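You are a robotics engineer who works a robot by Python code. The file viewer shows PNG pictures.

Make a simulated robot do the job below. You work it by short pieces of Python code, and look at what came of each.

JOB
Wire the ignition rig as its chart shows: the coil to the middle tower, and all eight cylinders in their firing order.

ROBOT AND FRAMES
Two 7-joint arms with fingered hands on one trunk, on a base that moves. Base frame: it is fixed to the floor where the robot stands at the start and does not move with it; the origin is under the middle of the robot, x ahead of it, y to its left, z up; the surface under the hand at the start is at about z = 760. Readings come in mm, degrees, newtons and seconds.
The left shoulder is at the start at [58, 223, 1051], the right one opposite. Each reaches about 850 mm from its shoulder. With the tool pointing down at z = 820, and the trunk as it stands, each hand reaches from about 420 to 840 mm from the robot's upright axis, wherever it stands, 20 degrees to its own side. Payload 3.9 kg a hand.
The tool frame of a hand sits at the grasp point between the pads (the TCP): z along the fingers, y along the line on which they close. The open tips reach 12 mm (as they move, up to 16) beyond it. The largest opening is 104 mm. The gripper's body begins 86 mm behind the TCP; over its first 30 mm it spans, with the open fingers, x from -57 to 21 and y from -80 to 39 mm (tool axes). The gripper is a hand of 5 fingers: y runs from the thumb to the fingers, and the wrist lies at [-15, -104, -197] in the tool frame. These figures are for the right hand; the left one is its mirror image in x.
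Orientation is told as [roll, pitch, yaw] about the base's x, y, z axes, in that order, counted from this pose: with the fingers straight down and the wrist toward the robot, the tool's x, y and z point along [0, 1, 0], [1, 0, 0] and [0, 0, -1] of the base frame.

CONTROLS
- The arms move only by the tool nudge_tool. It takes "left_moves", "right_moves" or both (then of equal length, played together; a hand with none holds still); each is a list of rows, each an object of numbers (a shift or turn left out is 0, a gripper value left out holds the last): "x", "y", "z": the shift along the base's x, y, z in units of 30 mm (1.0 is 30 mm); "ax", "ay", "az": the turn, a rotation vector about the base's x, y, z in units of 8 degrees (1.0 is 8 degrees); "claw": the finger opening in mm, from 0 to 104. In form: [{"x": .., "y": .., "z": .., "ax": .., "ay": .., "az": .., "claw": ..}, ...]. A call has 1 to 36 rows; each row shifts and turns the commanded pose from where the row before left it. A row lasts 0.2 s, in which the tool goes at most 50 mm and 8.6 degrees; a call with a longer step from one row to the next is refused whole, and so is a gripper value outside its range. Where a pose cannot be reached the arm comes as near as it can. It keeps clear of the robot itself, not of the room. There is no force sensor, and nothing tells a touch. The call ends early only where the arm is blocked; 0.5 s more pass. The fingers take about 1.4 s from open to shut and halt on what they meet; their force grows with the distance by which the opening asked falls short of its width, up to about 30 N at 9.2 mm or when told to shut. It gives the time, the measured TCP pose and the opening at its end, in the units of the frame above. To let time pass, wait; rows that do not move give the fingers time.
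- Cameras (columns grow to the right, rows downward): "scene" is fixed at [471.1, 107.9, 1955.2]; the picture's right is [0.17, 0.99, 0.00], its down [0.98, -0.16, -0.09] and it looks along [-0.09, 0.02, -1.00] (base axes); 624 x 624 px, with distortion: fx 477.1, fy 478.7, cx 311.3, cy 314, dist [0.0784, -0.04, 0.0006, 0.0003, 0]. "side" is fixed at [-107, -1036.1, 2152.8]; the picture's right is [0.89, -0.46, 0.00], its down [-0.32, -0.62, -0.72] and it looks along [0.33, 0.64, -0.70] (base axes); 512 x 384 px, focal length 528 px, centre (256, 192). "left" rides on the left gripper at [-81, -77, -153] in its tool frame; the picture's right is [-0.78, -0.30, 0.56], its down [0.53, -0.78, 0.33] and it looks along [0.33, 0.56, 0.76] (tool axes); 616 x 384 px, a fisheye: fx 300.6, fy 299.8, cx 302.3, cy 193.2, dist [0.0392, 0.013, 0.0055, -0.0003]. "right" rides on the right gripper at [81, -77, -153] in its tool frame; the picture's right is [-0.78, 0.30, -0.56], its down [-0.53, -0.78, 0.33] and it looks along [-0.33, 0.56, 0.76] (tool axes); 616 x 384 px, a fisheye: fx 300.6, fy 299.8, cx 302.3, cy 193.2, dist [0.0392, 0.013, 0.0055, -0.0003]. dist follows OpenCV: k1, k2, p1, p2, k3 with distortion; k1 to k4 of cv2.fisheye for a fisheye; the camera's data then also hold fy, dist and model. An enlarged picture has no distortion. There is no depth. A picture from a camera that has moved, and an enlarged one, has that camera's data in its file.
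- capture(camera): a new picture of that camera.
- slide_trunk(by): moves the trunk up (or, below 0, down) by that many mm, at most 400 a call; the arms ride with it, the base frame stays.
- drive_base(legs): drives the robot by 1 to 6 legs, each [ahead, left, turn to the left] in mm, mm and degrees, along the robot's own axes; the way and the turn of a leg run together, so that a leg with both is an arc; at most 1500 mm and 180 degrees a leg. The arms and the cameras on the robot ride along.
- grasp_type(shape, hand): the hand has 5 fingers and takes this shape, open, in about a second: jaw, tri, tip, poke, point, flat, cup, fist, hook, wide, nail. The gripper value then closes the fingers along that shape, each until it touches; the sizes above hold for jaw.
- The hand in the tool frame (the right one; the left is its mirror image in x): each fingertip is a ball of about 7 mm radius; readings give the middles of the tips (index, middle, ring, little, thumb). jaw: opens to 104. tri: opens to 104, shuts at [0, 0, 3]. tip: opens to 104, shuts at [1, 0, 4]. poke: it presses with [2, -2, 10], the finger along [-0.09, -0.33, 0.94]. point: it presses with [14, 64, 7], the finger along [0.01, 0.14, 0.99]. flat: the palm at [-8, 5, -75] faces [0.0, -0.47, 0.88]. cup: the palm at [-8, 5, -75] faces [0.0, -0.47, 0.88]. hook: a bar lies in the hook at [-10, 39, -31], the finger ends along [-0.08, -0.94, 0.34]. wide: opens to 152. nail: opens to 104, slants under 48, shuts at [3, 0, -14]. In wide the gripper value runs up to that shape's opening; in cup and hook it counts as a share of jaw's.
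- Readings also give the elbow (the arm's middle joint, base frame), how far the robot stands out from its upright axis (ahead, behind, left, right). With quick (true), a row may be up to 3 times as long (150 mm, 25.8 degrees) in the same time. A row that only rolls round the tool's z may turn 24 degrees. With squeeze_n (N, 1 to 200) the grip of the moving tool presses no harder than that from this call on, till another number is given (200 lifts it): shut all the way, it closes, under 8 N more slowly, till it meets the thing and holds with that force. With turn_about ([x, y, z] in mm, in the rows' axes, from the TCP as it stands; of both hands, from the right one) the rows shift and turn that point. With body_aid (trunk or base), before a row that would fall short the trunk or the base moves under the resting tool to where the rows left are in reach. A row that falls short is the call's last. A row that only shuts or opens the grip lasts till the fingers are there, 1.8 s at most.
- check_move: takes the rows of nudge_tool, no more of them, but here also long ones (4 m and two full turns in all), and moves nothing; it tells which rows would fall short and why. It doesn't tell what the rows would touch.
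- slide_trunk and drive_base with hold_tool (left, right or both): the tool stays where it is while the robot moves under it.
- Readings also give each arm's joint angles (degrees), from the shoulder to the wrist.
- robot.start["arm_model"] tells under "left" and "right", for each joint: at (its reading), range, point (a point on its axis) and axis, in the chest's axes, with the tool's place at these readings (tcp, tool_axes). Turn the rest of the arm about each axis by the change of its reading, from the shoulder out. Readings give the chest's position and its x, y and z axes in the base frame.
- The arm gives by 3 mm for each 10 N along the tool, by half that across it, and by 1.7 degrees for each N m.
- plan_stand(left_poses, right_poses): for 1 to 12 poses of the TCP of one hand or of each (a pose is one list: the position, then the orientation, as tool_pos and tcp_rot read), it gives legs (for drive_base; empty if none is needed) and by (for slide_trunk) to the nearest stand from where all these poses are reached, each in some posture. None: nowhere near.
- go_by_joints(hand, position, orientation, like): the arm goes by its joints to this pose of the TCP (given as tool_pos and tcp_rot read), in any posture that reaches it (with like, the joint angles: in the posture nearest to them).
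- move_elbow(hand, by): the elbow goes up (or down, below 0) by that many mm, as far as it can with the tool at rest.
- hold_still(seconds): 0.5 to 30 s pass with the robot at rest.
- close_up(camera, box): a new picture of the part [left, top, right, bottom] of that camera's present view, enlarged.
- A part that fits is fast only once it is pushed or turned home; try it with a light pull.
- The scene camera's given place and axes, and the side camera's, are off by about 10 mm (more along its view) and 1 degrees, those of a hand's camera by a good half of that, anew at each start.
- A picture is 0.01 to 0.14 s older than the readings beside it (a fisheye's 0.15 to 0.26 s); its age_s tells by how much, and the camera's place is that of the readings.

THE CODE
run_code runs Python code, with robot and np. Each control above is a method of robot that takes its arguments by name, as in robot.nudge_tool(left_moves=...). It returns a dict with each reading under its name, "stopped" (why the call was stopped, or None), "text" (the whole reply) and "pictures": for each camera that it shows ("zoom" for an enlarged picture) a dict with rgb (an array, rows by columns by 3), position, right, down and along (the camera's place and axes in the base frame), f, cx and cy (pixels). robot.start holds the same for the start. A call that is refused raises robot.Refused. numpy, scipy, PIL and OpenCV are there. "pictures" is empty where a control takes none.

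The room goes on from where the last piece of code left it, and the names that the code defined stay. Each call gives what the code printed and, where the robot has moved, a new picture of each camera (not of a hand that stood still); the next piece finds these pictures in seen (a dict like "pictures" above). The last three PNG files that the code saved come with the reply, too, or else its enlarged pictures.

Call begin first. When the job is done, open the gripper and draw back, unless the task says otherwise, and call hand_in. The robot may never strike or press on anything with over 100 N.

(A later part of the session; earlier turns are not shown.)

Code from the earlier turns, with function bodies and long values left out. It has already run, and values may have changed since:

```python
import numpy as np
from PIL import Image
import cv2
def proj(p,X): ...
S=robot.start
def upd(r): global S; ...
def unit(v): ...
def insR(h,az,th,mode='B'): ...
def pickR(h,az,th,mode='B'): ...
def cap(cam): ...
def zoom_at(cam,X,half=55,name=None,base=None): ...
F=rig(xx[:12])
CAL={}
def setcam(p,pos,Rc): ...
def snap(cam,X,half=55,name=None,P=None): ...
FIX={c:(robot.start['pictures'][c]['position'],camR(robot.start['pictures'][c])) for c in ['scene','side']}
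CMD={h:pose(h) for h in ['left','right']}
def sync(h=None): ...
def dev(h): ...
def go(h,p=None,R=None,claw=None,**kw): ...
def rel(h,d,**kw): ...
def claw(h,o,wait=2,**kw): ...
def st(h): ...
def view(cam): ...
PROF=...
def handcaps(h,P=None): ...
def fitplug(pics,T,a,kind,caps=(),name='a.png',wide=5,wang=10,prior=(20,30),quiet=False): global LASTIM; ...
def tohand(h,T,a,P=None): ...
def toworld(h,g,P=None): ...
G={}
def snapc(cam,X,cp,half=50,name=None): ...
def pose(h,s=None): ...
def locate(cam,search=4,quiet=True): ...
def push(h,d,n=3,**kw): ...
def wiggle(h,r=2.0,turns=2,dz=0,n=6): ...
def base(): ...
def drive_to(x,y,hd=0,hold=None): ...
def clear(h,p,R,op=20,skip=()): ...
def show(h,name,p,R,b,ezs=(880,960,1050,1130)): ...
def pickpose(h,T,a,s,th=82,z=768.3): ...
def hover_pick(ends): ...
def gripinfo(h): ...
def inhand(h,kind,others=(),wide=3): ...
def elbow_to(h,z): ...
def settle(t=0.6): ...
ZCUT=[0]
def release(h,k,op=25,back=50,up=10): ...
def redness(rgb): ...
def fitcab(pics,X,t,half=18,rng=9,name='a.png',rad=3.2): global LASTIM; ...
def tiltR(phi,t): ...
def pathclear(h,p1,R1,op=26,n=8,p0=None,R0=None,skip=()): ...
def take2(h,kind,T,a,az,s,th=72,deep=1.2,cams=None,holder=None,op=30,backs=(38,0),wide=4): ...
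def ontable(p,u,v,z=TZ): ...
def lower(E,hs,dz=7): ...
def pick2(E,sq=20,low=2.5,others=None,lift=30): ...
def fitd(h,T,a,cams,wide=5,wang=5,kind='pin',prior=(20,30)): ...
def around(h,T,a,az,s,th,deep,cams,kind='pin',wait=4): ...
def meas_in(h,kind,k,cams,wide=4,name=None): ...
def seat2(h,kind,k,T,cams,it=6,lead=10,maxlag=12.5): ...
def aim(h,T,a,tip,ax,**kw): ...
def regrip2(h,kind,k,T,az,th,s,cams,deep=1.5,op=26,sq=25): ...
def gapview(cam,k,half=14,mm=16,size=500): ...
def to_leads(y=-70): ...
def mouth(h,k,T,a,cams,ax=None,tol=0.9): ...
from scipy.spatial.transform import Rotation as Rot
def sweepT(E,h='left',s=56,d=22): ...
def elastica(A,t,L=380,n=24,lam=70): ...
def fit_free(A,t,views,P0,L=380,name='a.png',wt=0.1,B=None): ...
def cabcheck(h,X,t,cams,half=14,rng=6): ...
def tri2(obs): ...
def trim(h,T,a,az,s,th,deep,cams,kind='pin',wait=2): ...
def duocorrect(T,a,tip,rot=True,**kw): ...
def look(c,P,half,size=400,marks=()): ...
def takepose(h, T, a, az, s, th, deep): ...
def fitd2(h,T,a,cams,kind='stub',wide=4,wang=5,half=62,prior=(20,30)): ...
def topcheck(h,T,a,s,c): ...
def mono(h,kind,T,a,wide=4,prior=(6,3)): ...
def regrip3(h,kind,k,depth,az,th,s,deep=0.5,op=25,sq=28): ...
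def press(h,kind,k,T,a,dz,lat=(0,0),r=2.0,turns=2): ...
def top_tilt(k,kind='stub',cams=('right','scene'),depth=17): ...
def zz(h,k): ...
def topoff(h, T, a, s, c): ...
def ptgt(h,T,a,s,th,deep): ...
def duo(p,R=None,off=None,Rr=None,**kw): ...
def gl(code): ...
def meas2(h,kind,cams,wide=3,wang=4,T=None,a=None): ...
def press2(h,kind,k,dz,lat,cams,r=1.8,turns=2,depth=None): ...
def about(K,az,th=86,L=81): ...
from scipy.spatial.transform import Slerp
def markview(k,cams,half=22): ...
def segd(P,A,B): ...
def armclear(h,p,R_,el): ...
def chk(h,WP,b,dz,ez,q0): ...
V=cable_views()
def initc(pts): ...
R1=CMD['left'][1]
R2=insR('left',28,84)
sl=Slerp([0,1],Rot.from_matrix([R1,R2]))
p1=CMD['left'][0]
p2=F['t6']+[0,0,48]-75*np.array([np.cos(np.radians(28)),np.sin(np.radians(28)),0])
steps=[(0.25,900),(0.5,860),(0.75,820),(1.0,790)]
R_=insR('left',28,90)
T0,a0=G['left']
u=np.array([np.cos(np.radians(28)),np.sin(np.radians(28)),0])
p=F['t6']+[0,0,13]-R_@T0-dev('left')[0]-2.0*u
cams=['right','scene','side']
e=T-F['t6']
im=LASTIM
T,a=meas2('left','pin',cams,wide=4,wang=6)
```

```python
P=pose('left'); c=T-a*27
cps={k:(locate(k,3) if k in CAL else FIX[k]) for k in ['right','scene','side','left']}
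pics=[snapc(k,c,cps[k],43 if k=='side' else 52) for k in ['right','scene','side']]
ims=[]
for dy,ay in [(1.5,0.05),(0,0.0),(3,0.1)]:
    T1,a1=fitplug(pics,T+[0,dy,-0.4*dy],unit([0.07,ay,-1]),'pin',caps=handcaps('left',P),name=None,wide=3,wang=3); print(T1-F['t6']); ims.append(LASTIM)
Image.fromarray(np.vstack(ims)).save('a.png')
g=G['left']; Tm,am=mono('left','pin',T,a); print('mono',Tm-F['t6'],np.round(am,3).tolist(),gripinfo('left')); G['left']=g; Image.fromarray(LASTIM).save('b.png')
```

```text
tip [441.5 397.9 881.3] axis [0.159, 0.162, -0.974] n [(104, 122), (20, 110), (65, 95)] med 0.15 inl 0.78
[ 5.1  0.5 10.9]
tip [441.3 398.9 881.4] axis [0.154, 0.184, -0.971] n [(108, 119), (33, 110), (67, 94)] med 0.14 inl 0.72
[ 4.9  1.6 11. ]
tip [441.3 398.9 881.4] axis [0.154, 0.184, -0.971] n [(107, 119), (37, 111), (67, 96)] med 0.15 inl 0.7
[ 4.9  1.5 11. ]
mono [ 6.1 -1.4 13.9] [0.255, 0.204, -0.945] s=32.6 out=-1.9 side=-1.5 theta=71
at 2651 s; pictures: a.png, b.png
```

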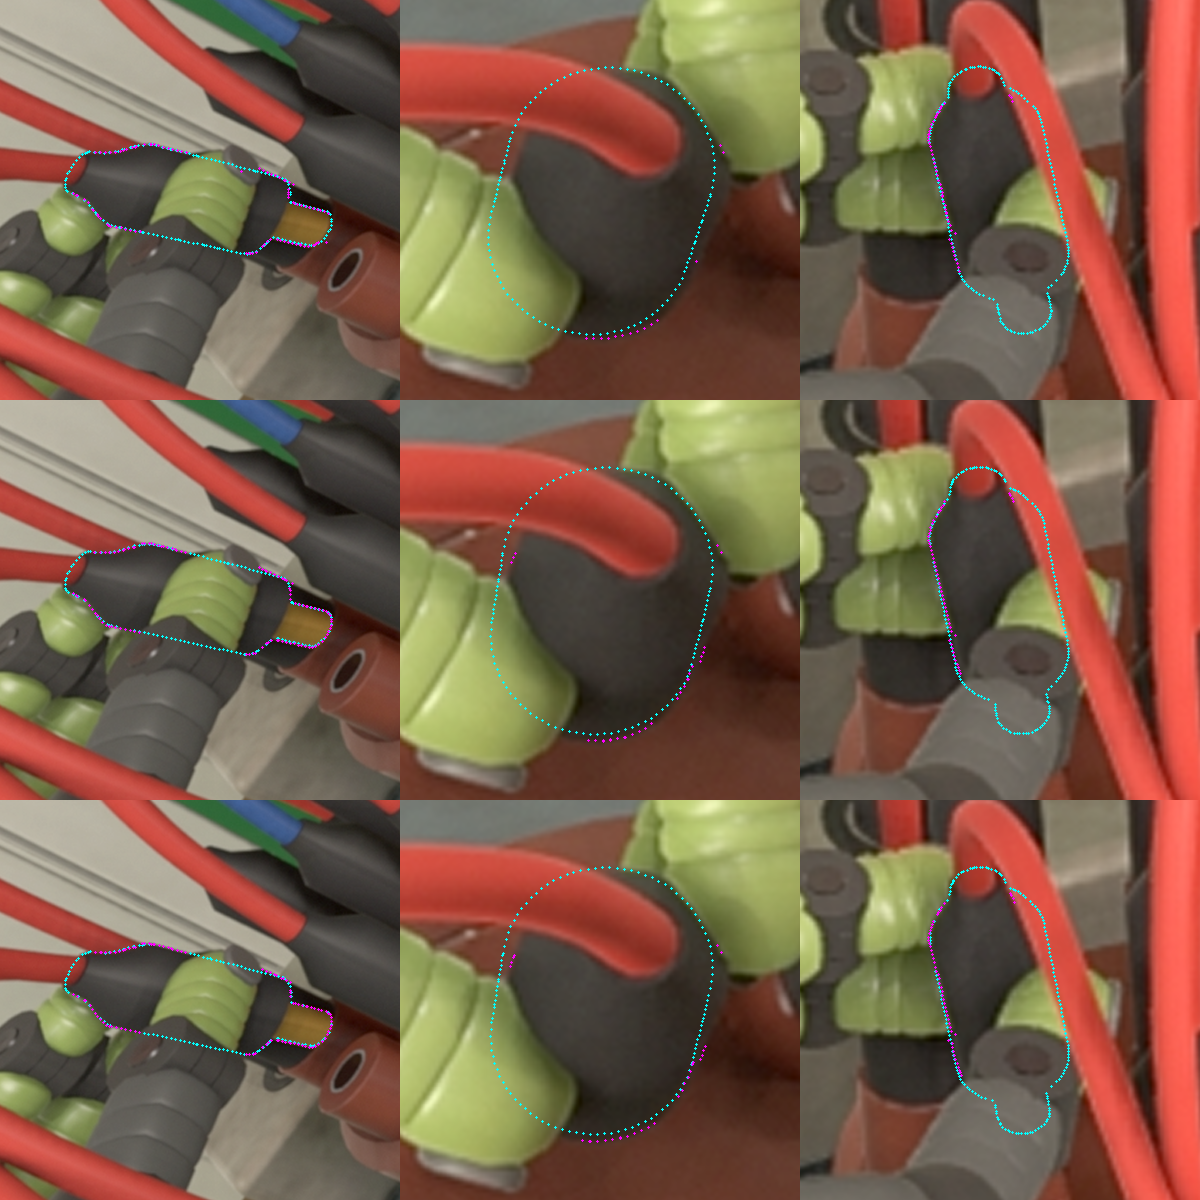

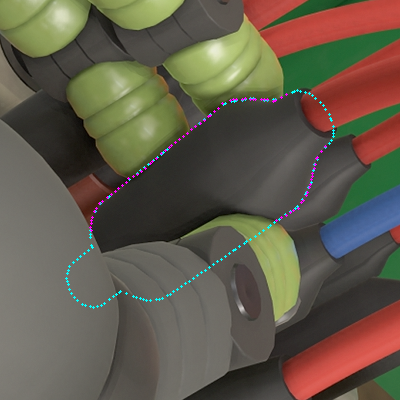

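```python
ims=[]
for p in (V[0],V[1],pics[0]):
    u0=proj(p,F['t6'])[0]; mm=np.linalg.norm(F['t6']-p['position'])/p['f']; Z=28*mm
    M=np.array([[Z,0,250-u0[0]*Z],[0,Z,250-u0[1]*Z]]); im=cv2.warpAffine(np.asarray(p['rgb']),M,(500,500),flags=cv2.INTER_CUBIC).copy()
    for t in np.arange(0,360,15):
        q=M@np.r_[proj(p,F['t6']+5.2*np.array([np.cos(np.radians(t)),np.sin(np.radians(t)),0]))[0],1]; cv2.circle(im,(int(q[0]),int(q[1])),2,(0,255,255),-1)
    cv2.circle(im,(250,250),3,(0,255,0),-1); ims.append(im); print(mm,np.round(p['right'],2),np.round(p['down'],2))
Image.fromarray(np.hstack(ims)).save('a.png')
```

```text
0.7531732945975296 [0.2 1.  0. ] [ 1.  -0.2 -0.1]
1.1829098438056058 [ 0.9 -0.5  0. ] [-0.3 -0.6 -0.7]
0.41795523257522943 [ 0.5 -0.7 -0.5] [-0.8 -0.  -0.6]
at 2651 s; pictures: a.png
```

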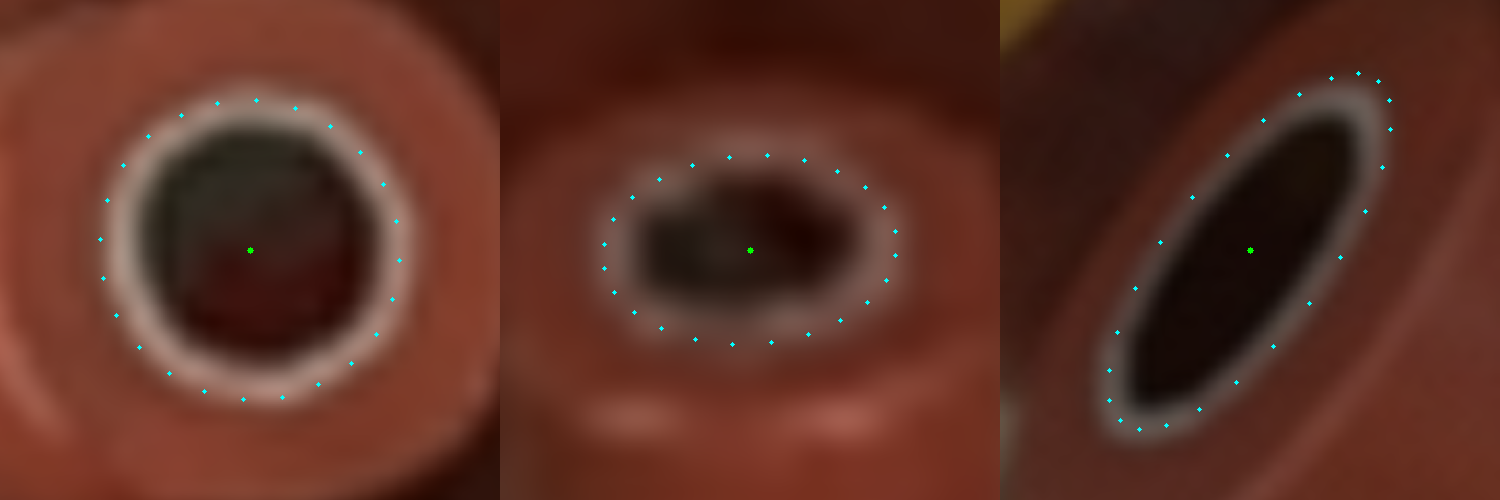

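```python
BASES={k:setcam(cap(k),*cps[k]) for k in ['right','scene','side']}
def fastmeas(h,kind,T,a,cams=('right','scene','side'),wide=4,wang=6):
    c=T-a*(PROF[kind]['L']+12)
    pcs=[setcam(zoom_at(k,c,43 if k=='side' else 52,None,base=BASES[k]),*cps[k]) for k in cams]
    P=pose(h); T,a=fitplug(pcs,T,a,kind,caps=handcaps(h,P),name=None,wide=wide,wang=wang,quiet=True); G[h]=tohand(h,T,a,P)
    print('t=%.1f'%S['time'],T-F['t6'],np.round(a,2).tolist(),gripinfo(h),dev(h)[0]); return T,a
ims=[]
T,a=fastmeas('left','pin',F['t6']+[6.5,2,11.5],unit([0.21,0.2,-1])); ims.append(LASTIM)
# tilt the hand up by 10 degrees about the tip, tip to 5 mm over the hole
Rn=insR('left',28,80); Rd=Rn@CMD['left'][1].T; tip=F['t6']+[0,0,5.5]-2.0*u
go('left',tip+Rd@(CMD['left'][0]-T),Rn,tol=14,step=6,dstep=4); settle(0.5)
T,a=toworld('left',G['left']); T,a=fastmeas('left','pin',T+1.5*u,unit(a+0.05*u)); ims.append(LASTIM)
Image.fromarray(np.vstack(ims)).save('a.png')
```

```text
t=2642.7 [ 6.5  0.9 11.9] [0.21, 0.18, -0.96] s=35.0 out=0.8 side=0.3 theta=75 [-2.1 -2.7  0.8]
t=2652.8 [-1.1 -1.9  4.7] [0.08, 0.1, -0.99] s=34.7 out=0.1 side=-1.2 theta=73 [-2.3 -2.   0.3]
at 2653 s; pictures: scene, left, side, a.png
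```

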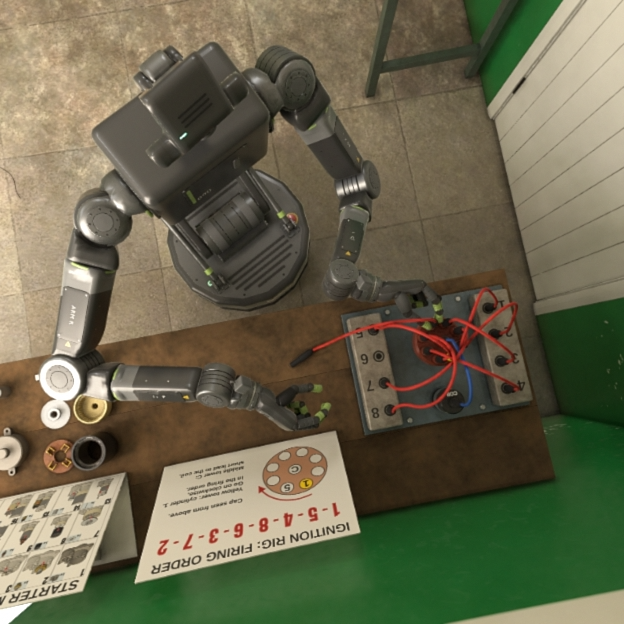

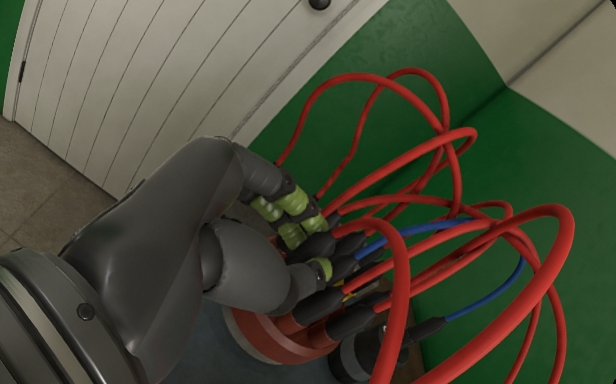

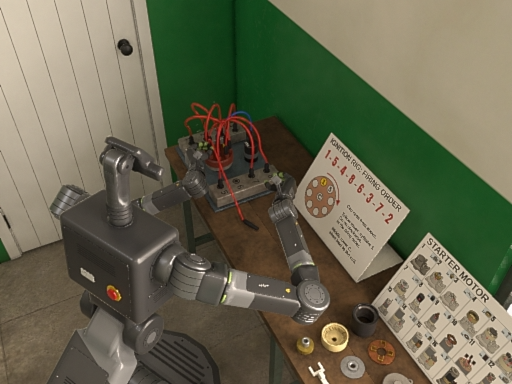

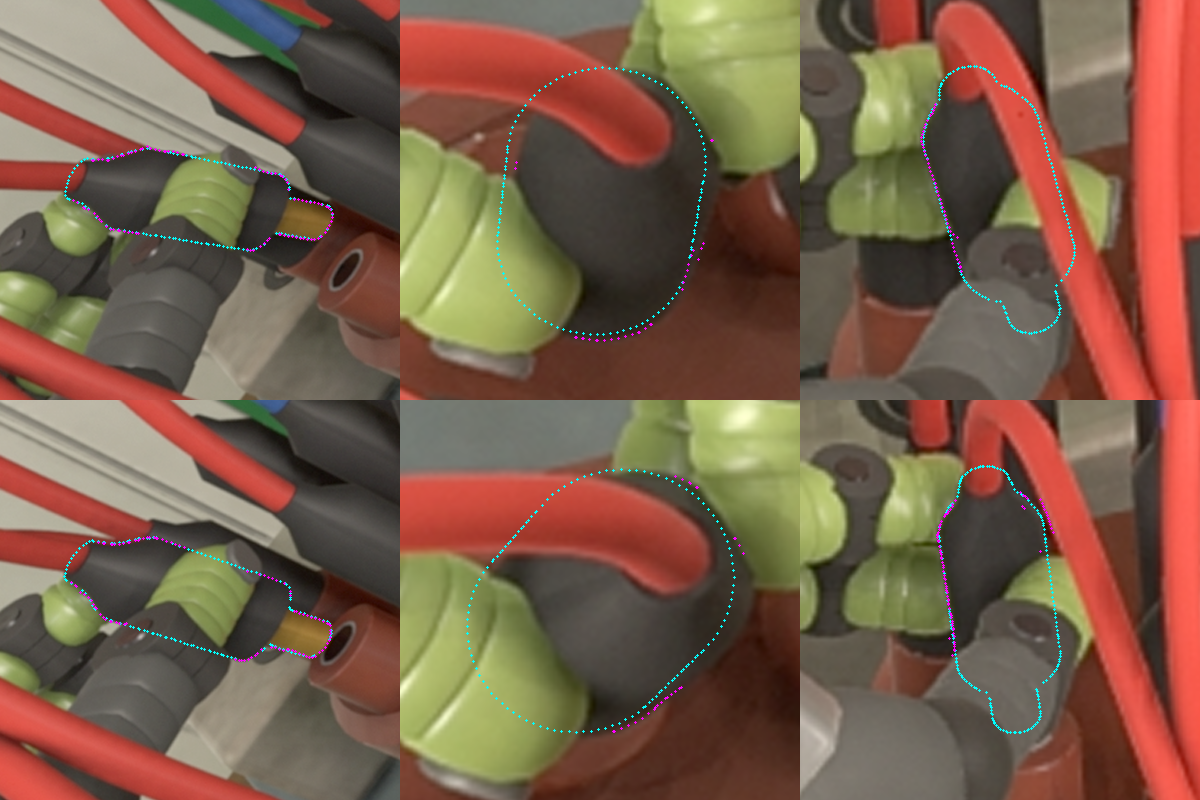

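```python
push('left',[0.1,1.0,-3.5],n=2); push('left',[0,0,-4.0],n=2); settle(0.5); ZCUT[0]=F['t6'][2]+0.5
T,a=toworld('left',G['left']); T,a=fastmeas('left','pin',np.r_[F['t6'][:2],T[2]+1],a); im=LASTIM
z=setcam(zoom_at('right',F['t6']+[0,0,4],30,None,base=BASES['right']),*cps['right'])
Image.fromarray(im).save('a.png'); Image.fromarray(z['rgb']).save('b.png'); st('left')
```

```text
t=2655.3 [ 0.1  1.8 -3.2] [0.1, 0.13, -0.99] s=35.2 out=0.4 side=-0.4 theta=71 [-1.8 -1.3  0.1]
left cmd [430.6 395.3 902.4] [-80.   0. 118.] dev [-1.8 -1.3  0.1] [ 0.2  0.1 -0.2] open 10.3 tips [-8.9, 13.3, 3.7] [0.4, -12.3, 2.5] q [43, 13, -43, 104, -47, -93, 146] elb [47, 311, 796]
at 2655 s; pictures: scene, left, side, a.png, b.png
```

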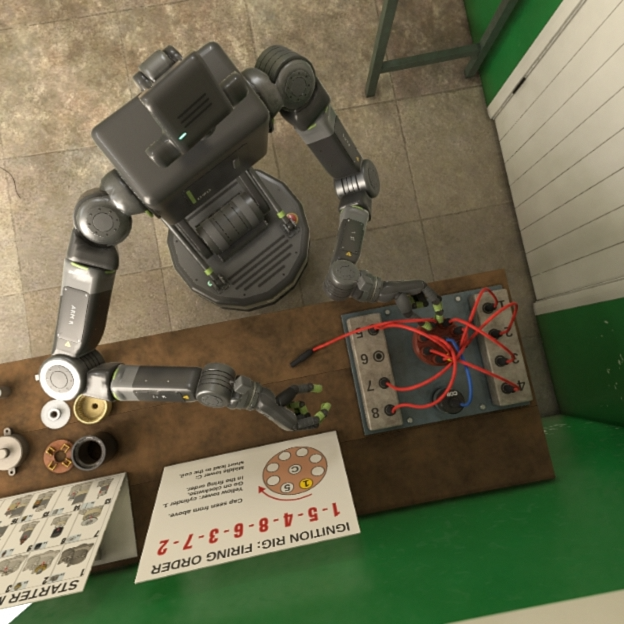

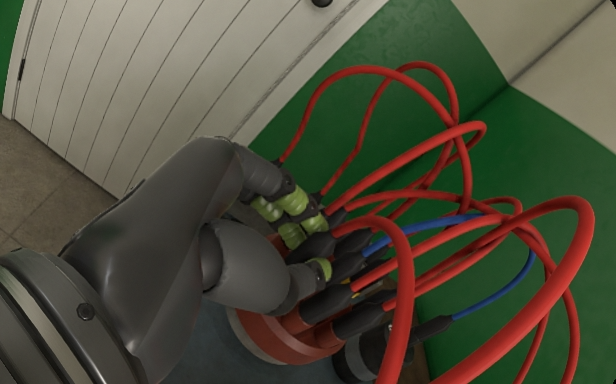

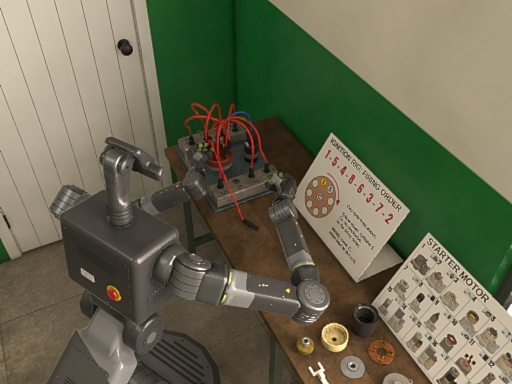

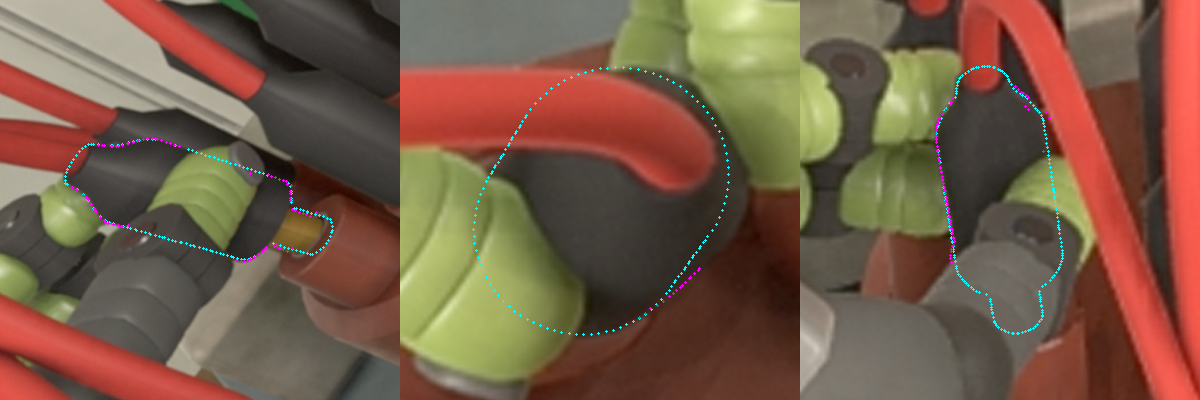

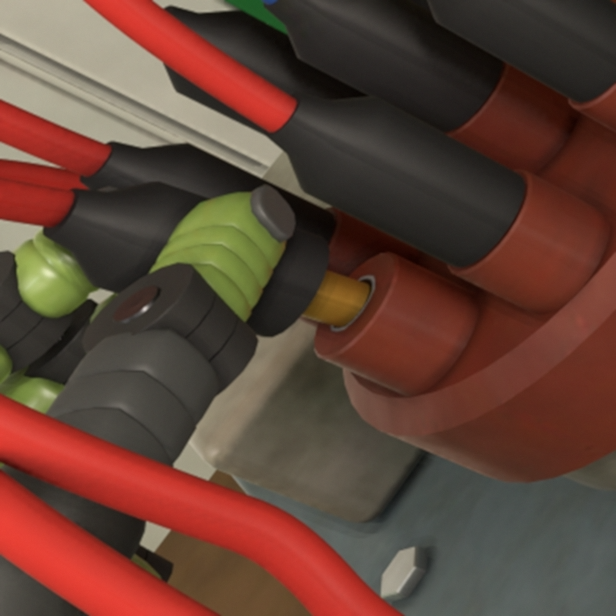

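```python
push('left',[3.2,3.2,-3],n=4); wiggle('left',0.8,1,dz=3.5,n=8); settle(0.5)
T,a=fastmeas('left','pin',F['t6']+[0,1,-7],unit([0.01,0.04,-1])); Image.fromarray(LASTIM).save('a.png'); st('left')
```

```text
t=2659.1 [ 0.1  1.7 -8.5] [0.03, 0.07, -1.0] s=34.6 out=-0.2 side=0.1 theta=77 [-1.8 -2.6  1.1]
left cmd [433.8 398.5 895.9] [-80.   0. 118.] dev [-1.8 -2.6  1.1] [ 0.1  0.  -0.2] open 10.9 tips [-8.9, 13.3, 3.7] [0.4, -14.4, 2.8] q [43, 13, -42, 103, -47, -92, 147] elb [46, 308, 795]
at 2659 s; pictures: scene, left, side, a.png
```

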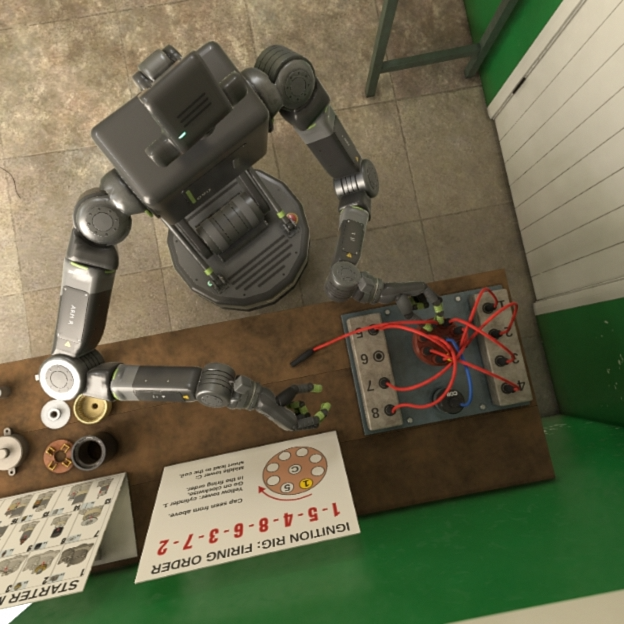

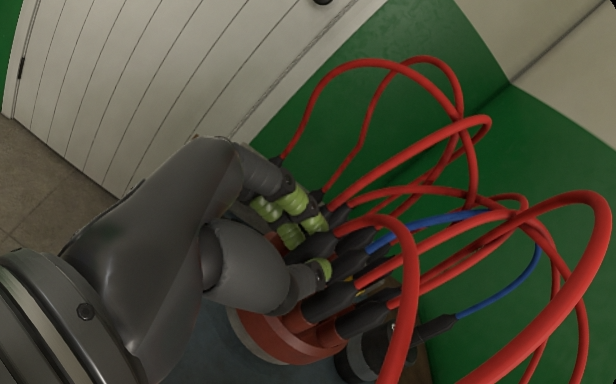

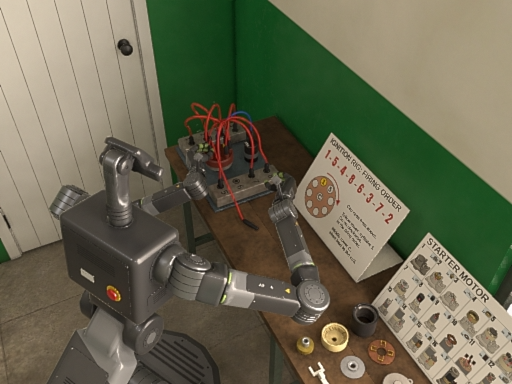

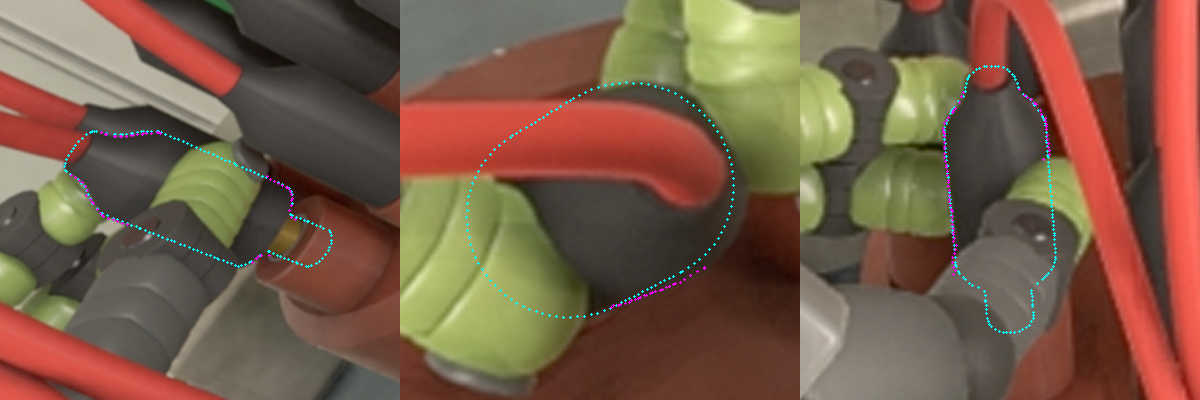

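```python
claw('left',0,squeeze_n=26,wait=1)
push('left',[1.0,1.2,-6],n=3); wiggle('left',1.6,2,dz=5.5,n=8); settle(0.5)
T,a=fastmeas('left','pin',F['t6']+[0,1,-14],unit([0.01,0.02,-1])); Image.fromarray(LASTIM).save('a.png'); st('left'); print(zz('left','t6'))
Image.fromarray(np.hstack([gapview('right',k) for k in ('t6','t8')])).save('b.png')
```

```text
left opening 10.5 [-8.8, 13.0, 4.7] [-0.3, -13.1, 2.9]
t=2664.4 [  0.3   0.6 -14.9] [0.02, 0.01, -1.0] s=34.0 out=0.4 side=1.2 theta=79 [-2.1 -4.2  5.7]
left cmd [434.8 399.7 884.4] [-80.   0. 118.] dev [-2.1 -4.2  5.7] [ 0.4 -0.3 -0.3] open 9.6 tips [-10.0, 12.8, 4.4] [-1.3, -13.3, 2.2] q [43, 14, -43, 102, -47, -91, 149] elb [41, 309, 793]
hand z 19.7 lag [-2.1, -4.2, 5.7]
t6 elev 25 dist 456
t8 elev 26 dist 434
at 2664 s; pictures: scene, left, side, a.png, b.png
```

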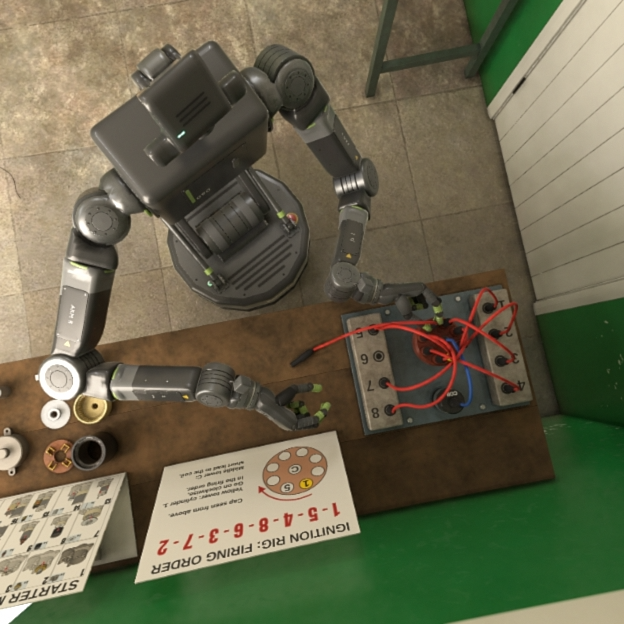

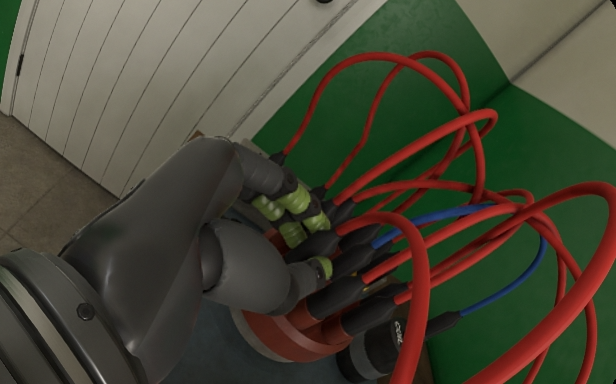

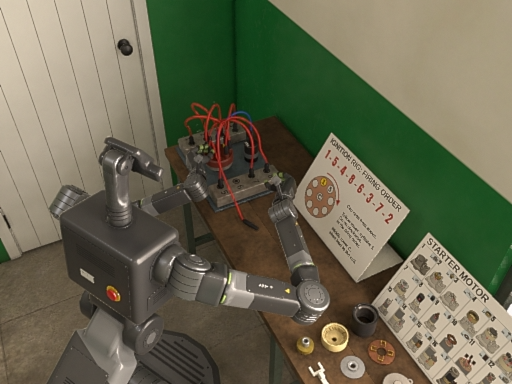

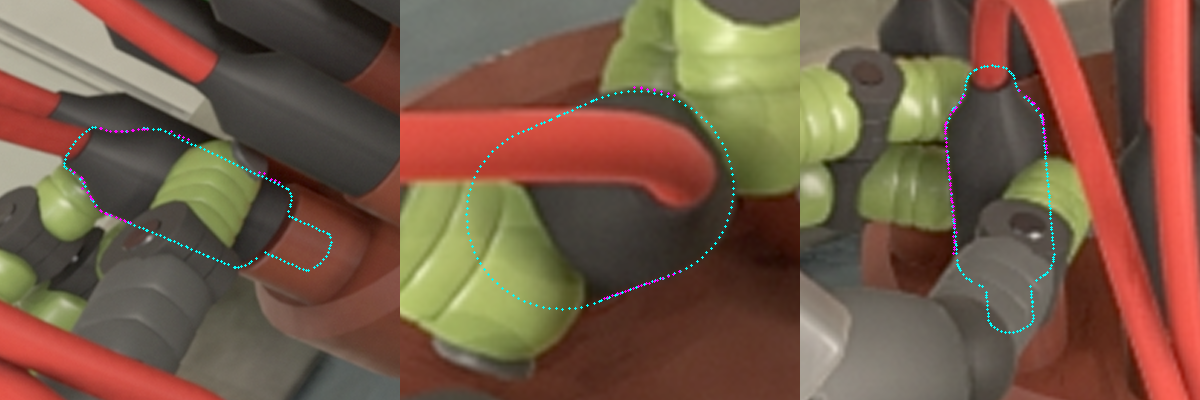

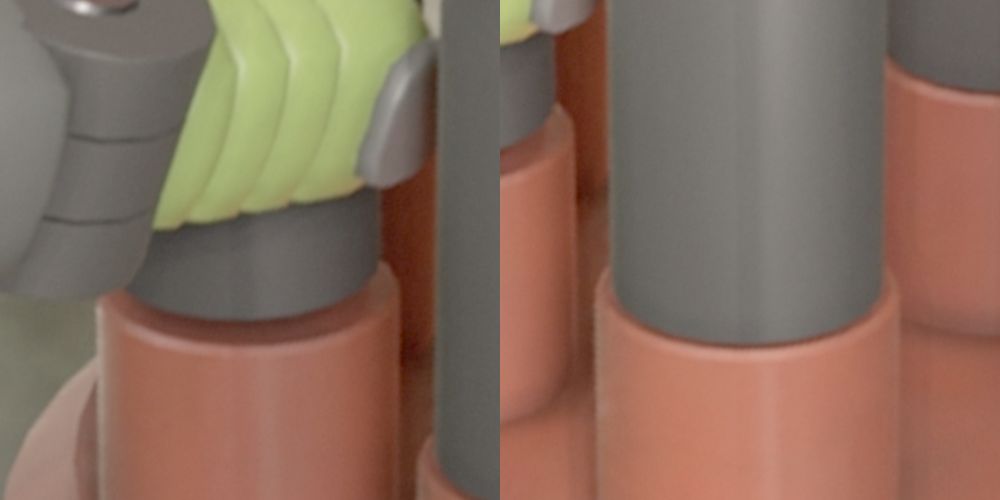

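```python
push('left',[0,0,-2],n=2); wiggle('left',1.6,2,dz=3,n=8); settle(0.5); st('left'); print(zz('left','t6'))
Image.fromarray(np.hstack([gapview('right',k) for k in ('t6','t8')])).save('b.png')
```

```text
left cmd [434.8 399.7 879.4] [-80.   0. 118.] dev [-1.6 -3.6  9. ] [ 0.3 -0.5 -0.3] open 8.4 tips [-10.9, 13.3, 3.9] [-1.3, -13.3, 2.2] q [42, 13, -43, 102, -47, -90, 149] elb [42, 309, 792]
hand z 18.0 lag [-1.6, -3.6, 9.0]
t6 elev 25 dist 457
t8 elev 26 dist 435
at 2669 s; pictures: scene, side, b.png
```

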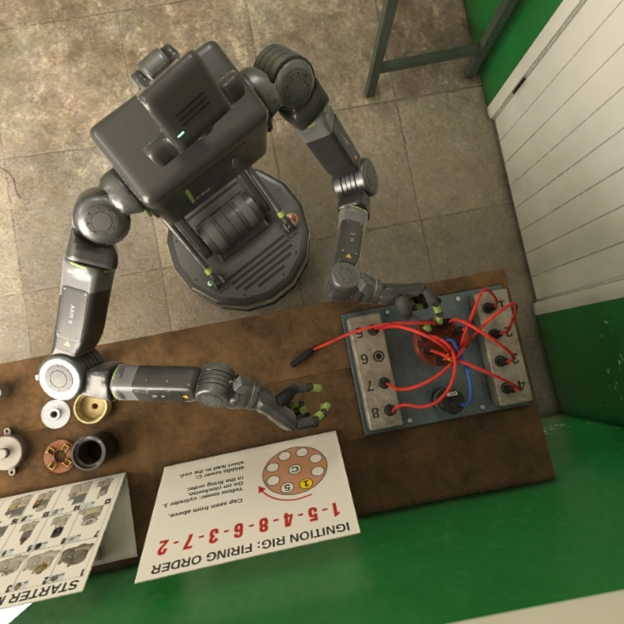

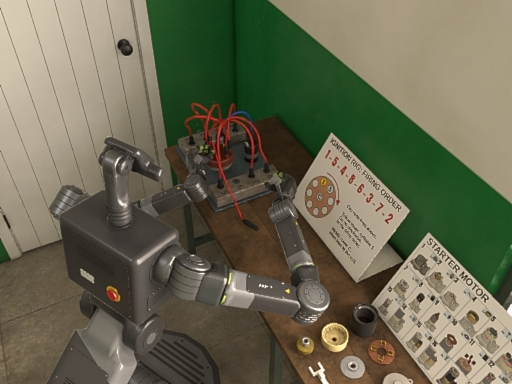

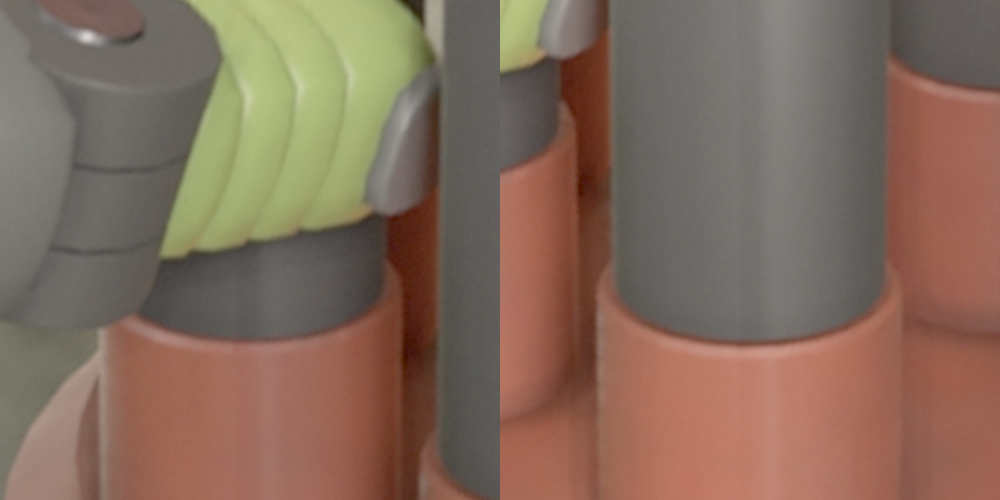

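```python
push('left',[-0.5,-1,8.5],n=3); release('left','t6',op=20,back=45,up=0); ZCUT[0]=0
rel('left',-45*u+[0,0,15],step=12); st('left')
Image.fromarray(np.hstack([gapview('right',k) for k in ('t6','t8','t3')])).save('b.png')
Image.fromarray(snap('scene',(450,260,850),100)['rgb']).save('a.png')
```

```text
left opening 22.5 [-9.2, 17.0, 4.3] [-0.5, -18.3, 2.1]
left cmd [354.8 356.5 902.9] [-80.   0. 118.] dev [ 0.5 -1.9  0.9] [ 0.2  0.3 -0.2] open 20.4 tips [-9.4, 17.2, 3.2] [0.7, -17.9, 3.1] q [32, 14, -43, 121, -55, -98, 139] elb [-2, 286, 764]
t6 elev 25 dist 457
t8 elev 26 dist 435
t3 elev 23 dist 486
at 2675 s; pictures: scene, left, side, b.png, a.png
```

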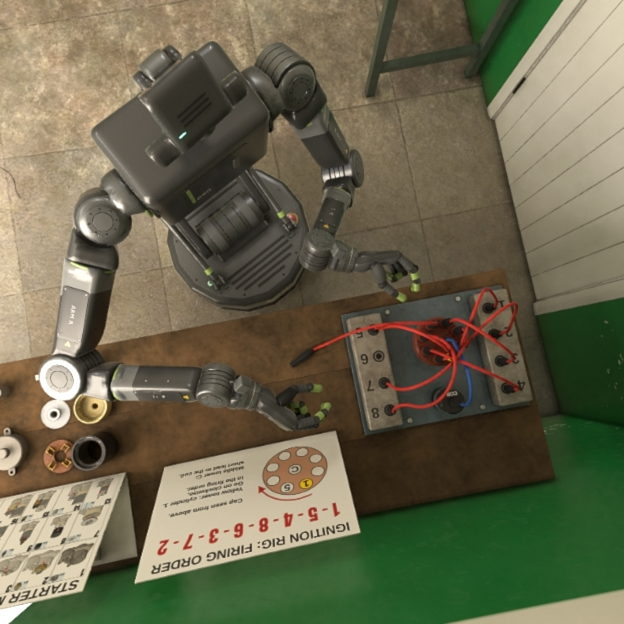

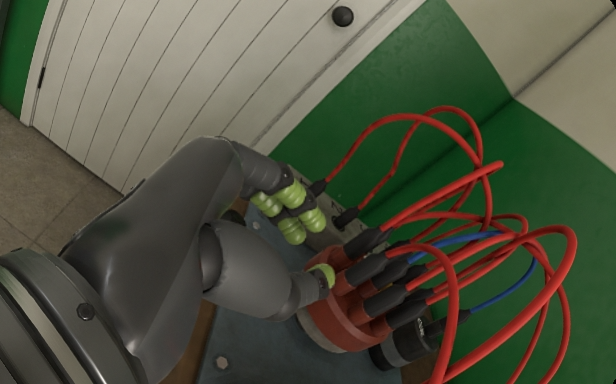

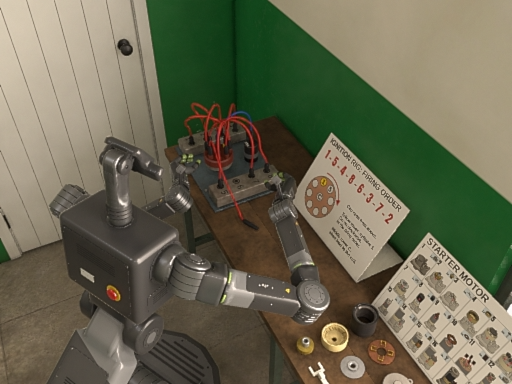

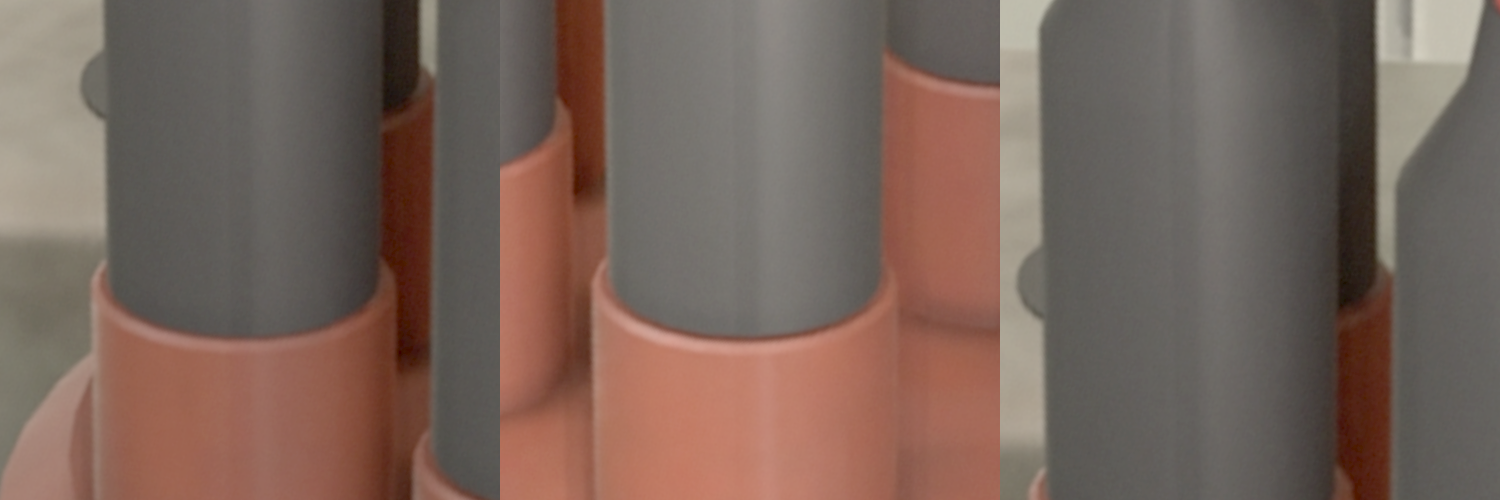

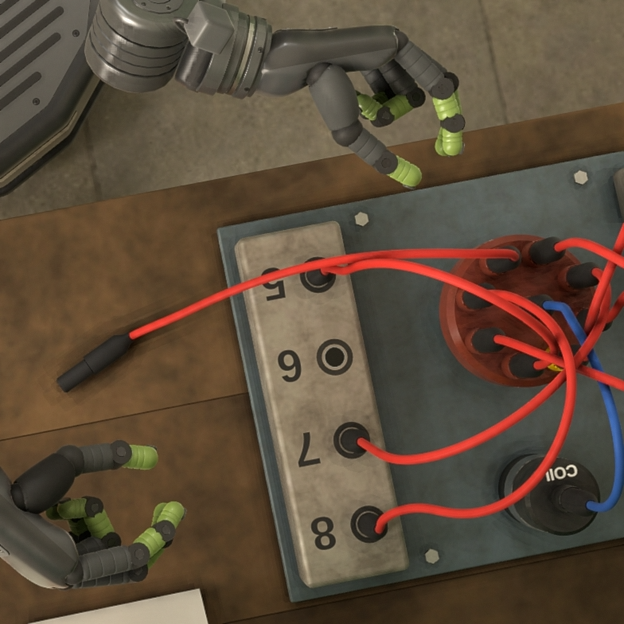

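```python
R1=CMD['left'][1]; R2=pickR('left',118,84); sl=Slerp([0,1],Rot.from_matrix([R1,R2]))
p1=CMD['left'][0]; p2=np.array([290,335,920.])
for f,ez in [(0.25,820),(0.5,865),(0.75,905),(1.0,960)]:
    p=p1+(p2-p1)*f**2; go('left',p,sl(f).as_matrix(),tol=16,step=20,dstep=7); elbow_to('left',ez)
go('right',(460,0,990),insR('right',118,45),tol=14); st('right')
r=upd(robot.slide_trunk(by=50)); sync()
drive_to(-30,-55,0); st('left'); st('right')
```

```text
left elbow [-18.3, 376.6, 813.5] [  41.   30.  -47.  131.  -28. -100.  122.]
left elbow [12.5, 462.4, 963.7] [  76.   43.  -48.  127.   50. -111.   57.]
right cmd [460.   0. 990.] [45.  0. 28.] dev [-0.6  2.3  0.1] [ 0.5 -0.1  0.1] open 27.3 tips [8.8, 20.4, 4.0] [-0.2, -20.4, 2.0] q [86, 76, -61, 125, 90, -49, 66] elb [351, -460, 1044]
base [-24.2 -56.4   0.4]
left cmd [443.2 136.2 969.3] [6.  0.4 0.2] dev [-0. -0. -0.] [-0. -0. -0.] open 20.1 tips [-9.4, 17.2, 3.2] [0.7, -17.9, 3.1] q [64, 36, -38, 122, 41, -115, 47] elb [245, 349, 977]
right cmd [ 437.9 -237.9 1040.4] [45.2  0.1  0.2] dev [-0. -0. -0.] [-0. -0. -0.] open 27.3 tips [8.8, 20.4, 4.0] [-0.2, -20.4, 2.0] q [61, 67, -36, 121, 85, -59, 64] elb [134, -576, 1041]
at 2689 s; pictures: scene, right, left, side
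```

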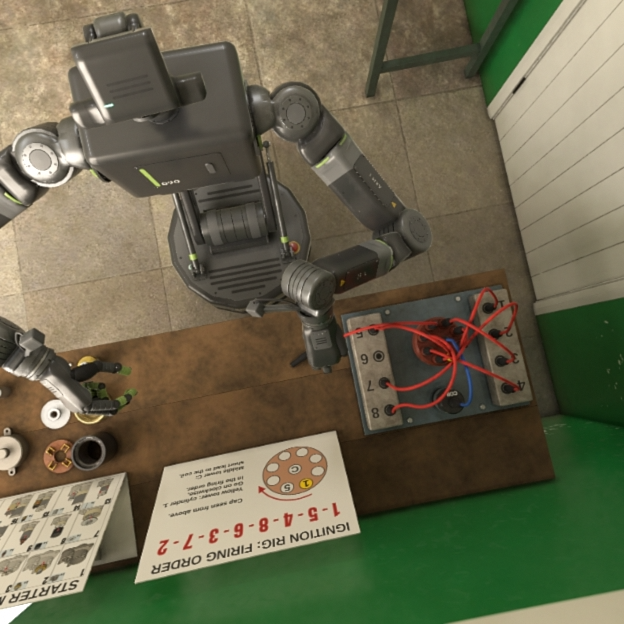

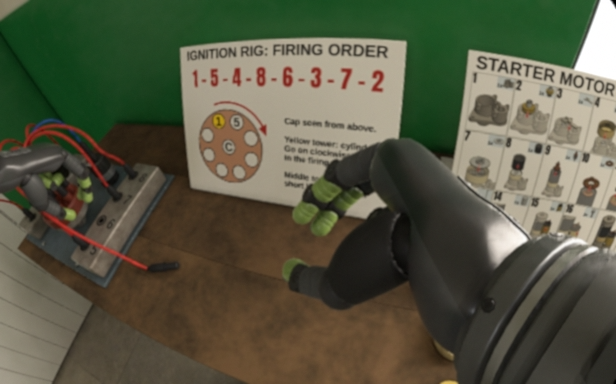

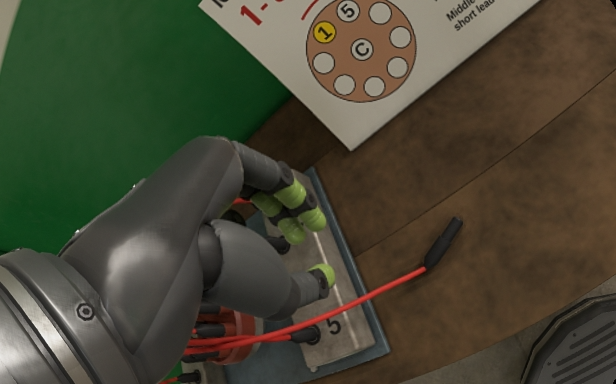

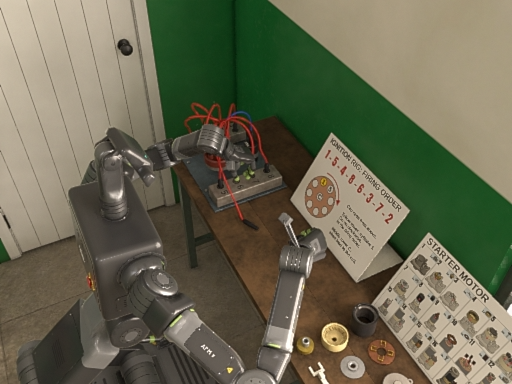

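```python
sc=view('scene'); Tt=ontable(sc,292,365); Tb=ontable(sc,311,351); print(Tt,Tb)
lv=view('left'); Tt=np.array(ontable(lv,457,220)); Tb=np.array(ontable(lv,427,267)); print(Tt,Tb)
T,a=Tt,unit(Tt-Tb)
T,a=fitd('right',T,a,['left','right','side'],kind='stub',wide=8,wang=8); T,a=fitd('right',T,a,['left','right','side'],kind='stub',wide=4,wang=4); Image.fromarray(LASTIM).save('b.png')
T6=T.copy(); T6[2]=769; a6=unit([a[0],a[1],0]); az6=np.degrees(np.arctan2(a[1],a[0])); print(T,az6)
go('left',(440,135,1060),insR('left',-90,25),tol=16,step=25); go('left',(440,140,1190),insR('left',-90,45),tol=16,step=25); st('left')
drive_to(-40,190,0); st('left'); st('right')
print(armclear('left',*pose('left'),S['left_elbow']))
p,R_=pickpose('right',T6,a6,45,83); show('right','pick',p,R_,base(),ezs=(960,1020))
go('right',p+[0,0,150],R_,tol=14)
E=hover_pick({'right':('stub',T6,a6,45)})
```

```text
[464.5  64.9 769. ] [439.4 117.7 769. ]
[466.4  65.2 769. ] [437.5 122.1 769. ]
tip [466.2  61.3 769.8] axis [0.416, -0.909, 0.012] n [(123, 151), (122, 154), (156, 156)] med 0.14 inl 0.69
tip [466.3  61.3 769.8] axis [0.416, -0.909, 0.012] n [(124, 151), (116, 155), (155, 156)] med 0.13 inl 0.7
[466.3  61.3 769.8] -65.3868974650166
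left cmd [ 440.  140. 1190.] [-45.   0.   0.] dev [-1.2  1.7  4. ] [ 0.3 -0.1 -0.1] open 20.1 tips [-9.4, 17.2, 3.2] [0.7, -17.9, 3.1] q [77, 43, -13, 106, 83, -100, 64] elb [242, 386, 1052]
base [-40.1 192.2  -0.1]
left cmd [ 428.   382.8 1193.9] [-45.    0.   -0.7] dev [-0. -0. -0.] [-0. -0. -0.] open 20.3 tips [-9.4, 17.2, 3.2] [0.7, -17.9, 3.1] q [77, 43, -13, 106, 83, -99, 64] elb [235, 631, 1047]
right cmd [ 421.8    4.4 1040. ] [45.   0.1 -0.5] dev [-0. -0. -0.] [-0. -0. -0.] open 27.3 tips [8.8, 20.4, 4.0] [-0.2, -20.4, 2.0] q [61, 67, -36, 121, 85, -60, 64] elb [109, -330, 1040]
166.73159339197835
right pick [62, 35, -75, 110, 32, -72, 47] e0 m34 el[226, -209, 960] | [77, 37, -93, 110, 36, -65, 58] e0 m34 el[251, -215, 1020]
right plug [466.1  63.4 768.5] [0.443, -0.894, -0.068] -> on table [465.8  63.6 769. ] [0.419, -0.908, 0.0]
right cmd [447.8 102.9 831.9] [-8.   0.  24.6] dev [-0.4 -2.1  2.6] [ 0.1  0.  -0. ] open 27.9 tips [8.8, 20.4, 4.0] [-0.2, -20.4, 2.0] q [69, 36, -72, 115, 39, -79, 46] elb [239, -214, 988]
at 2700 s; pictures: scene, right, left, side, b.png, a.png
```

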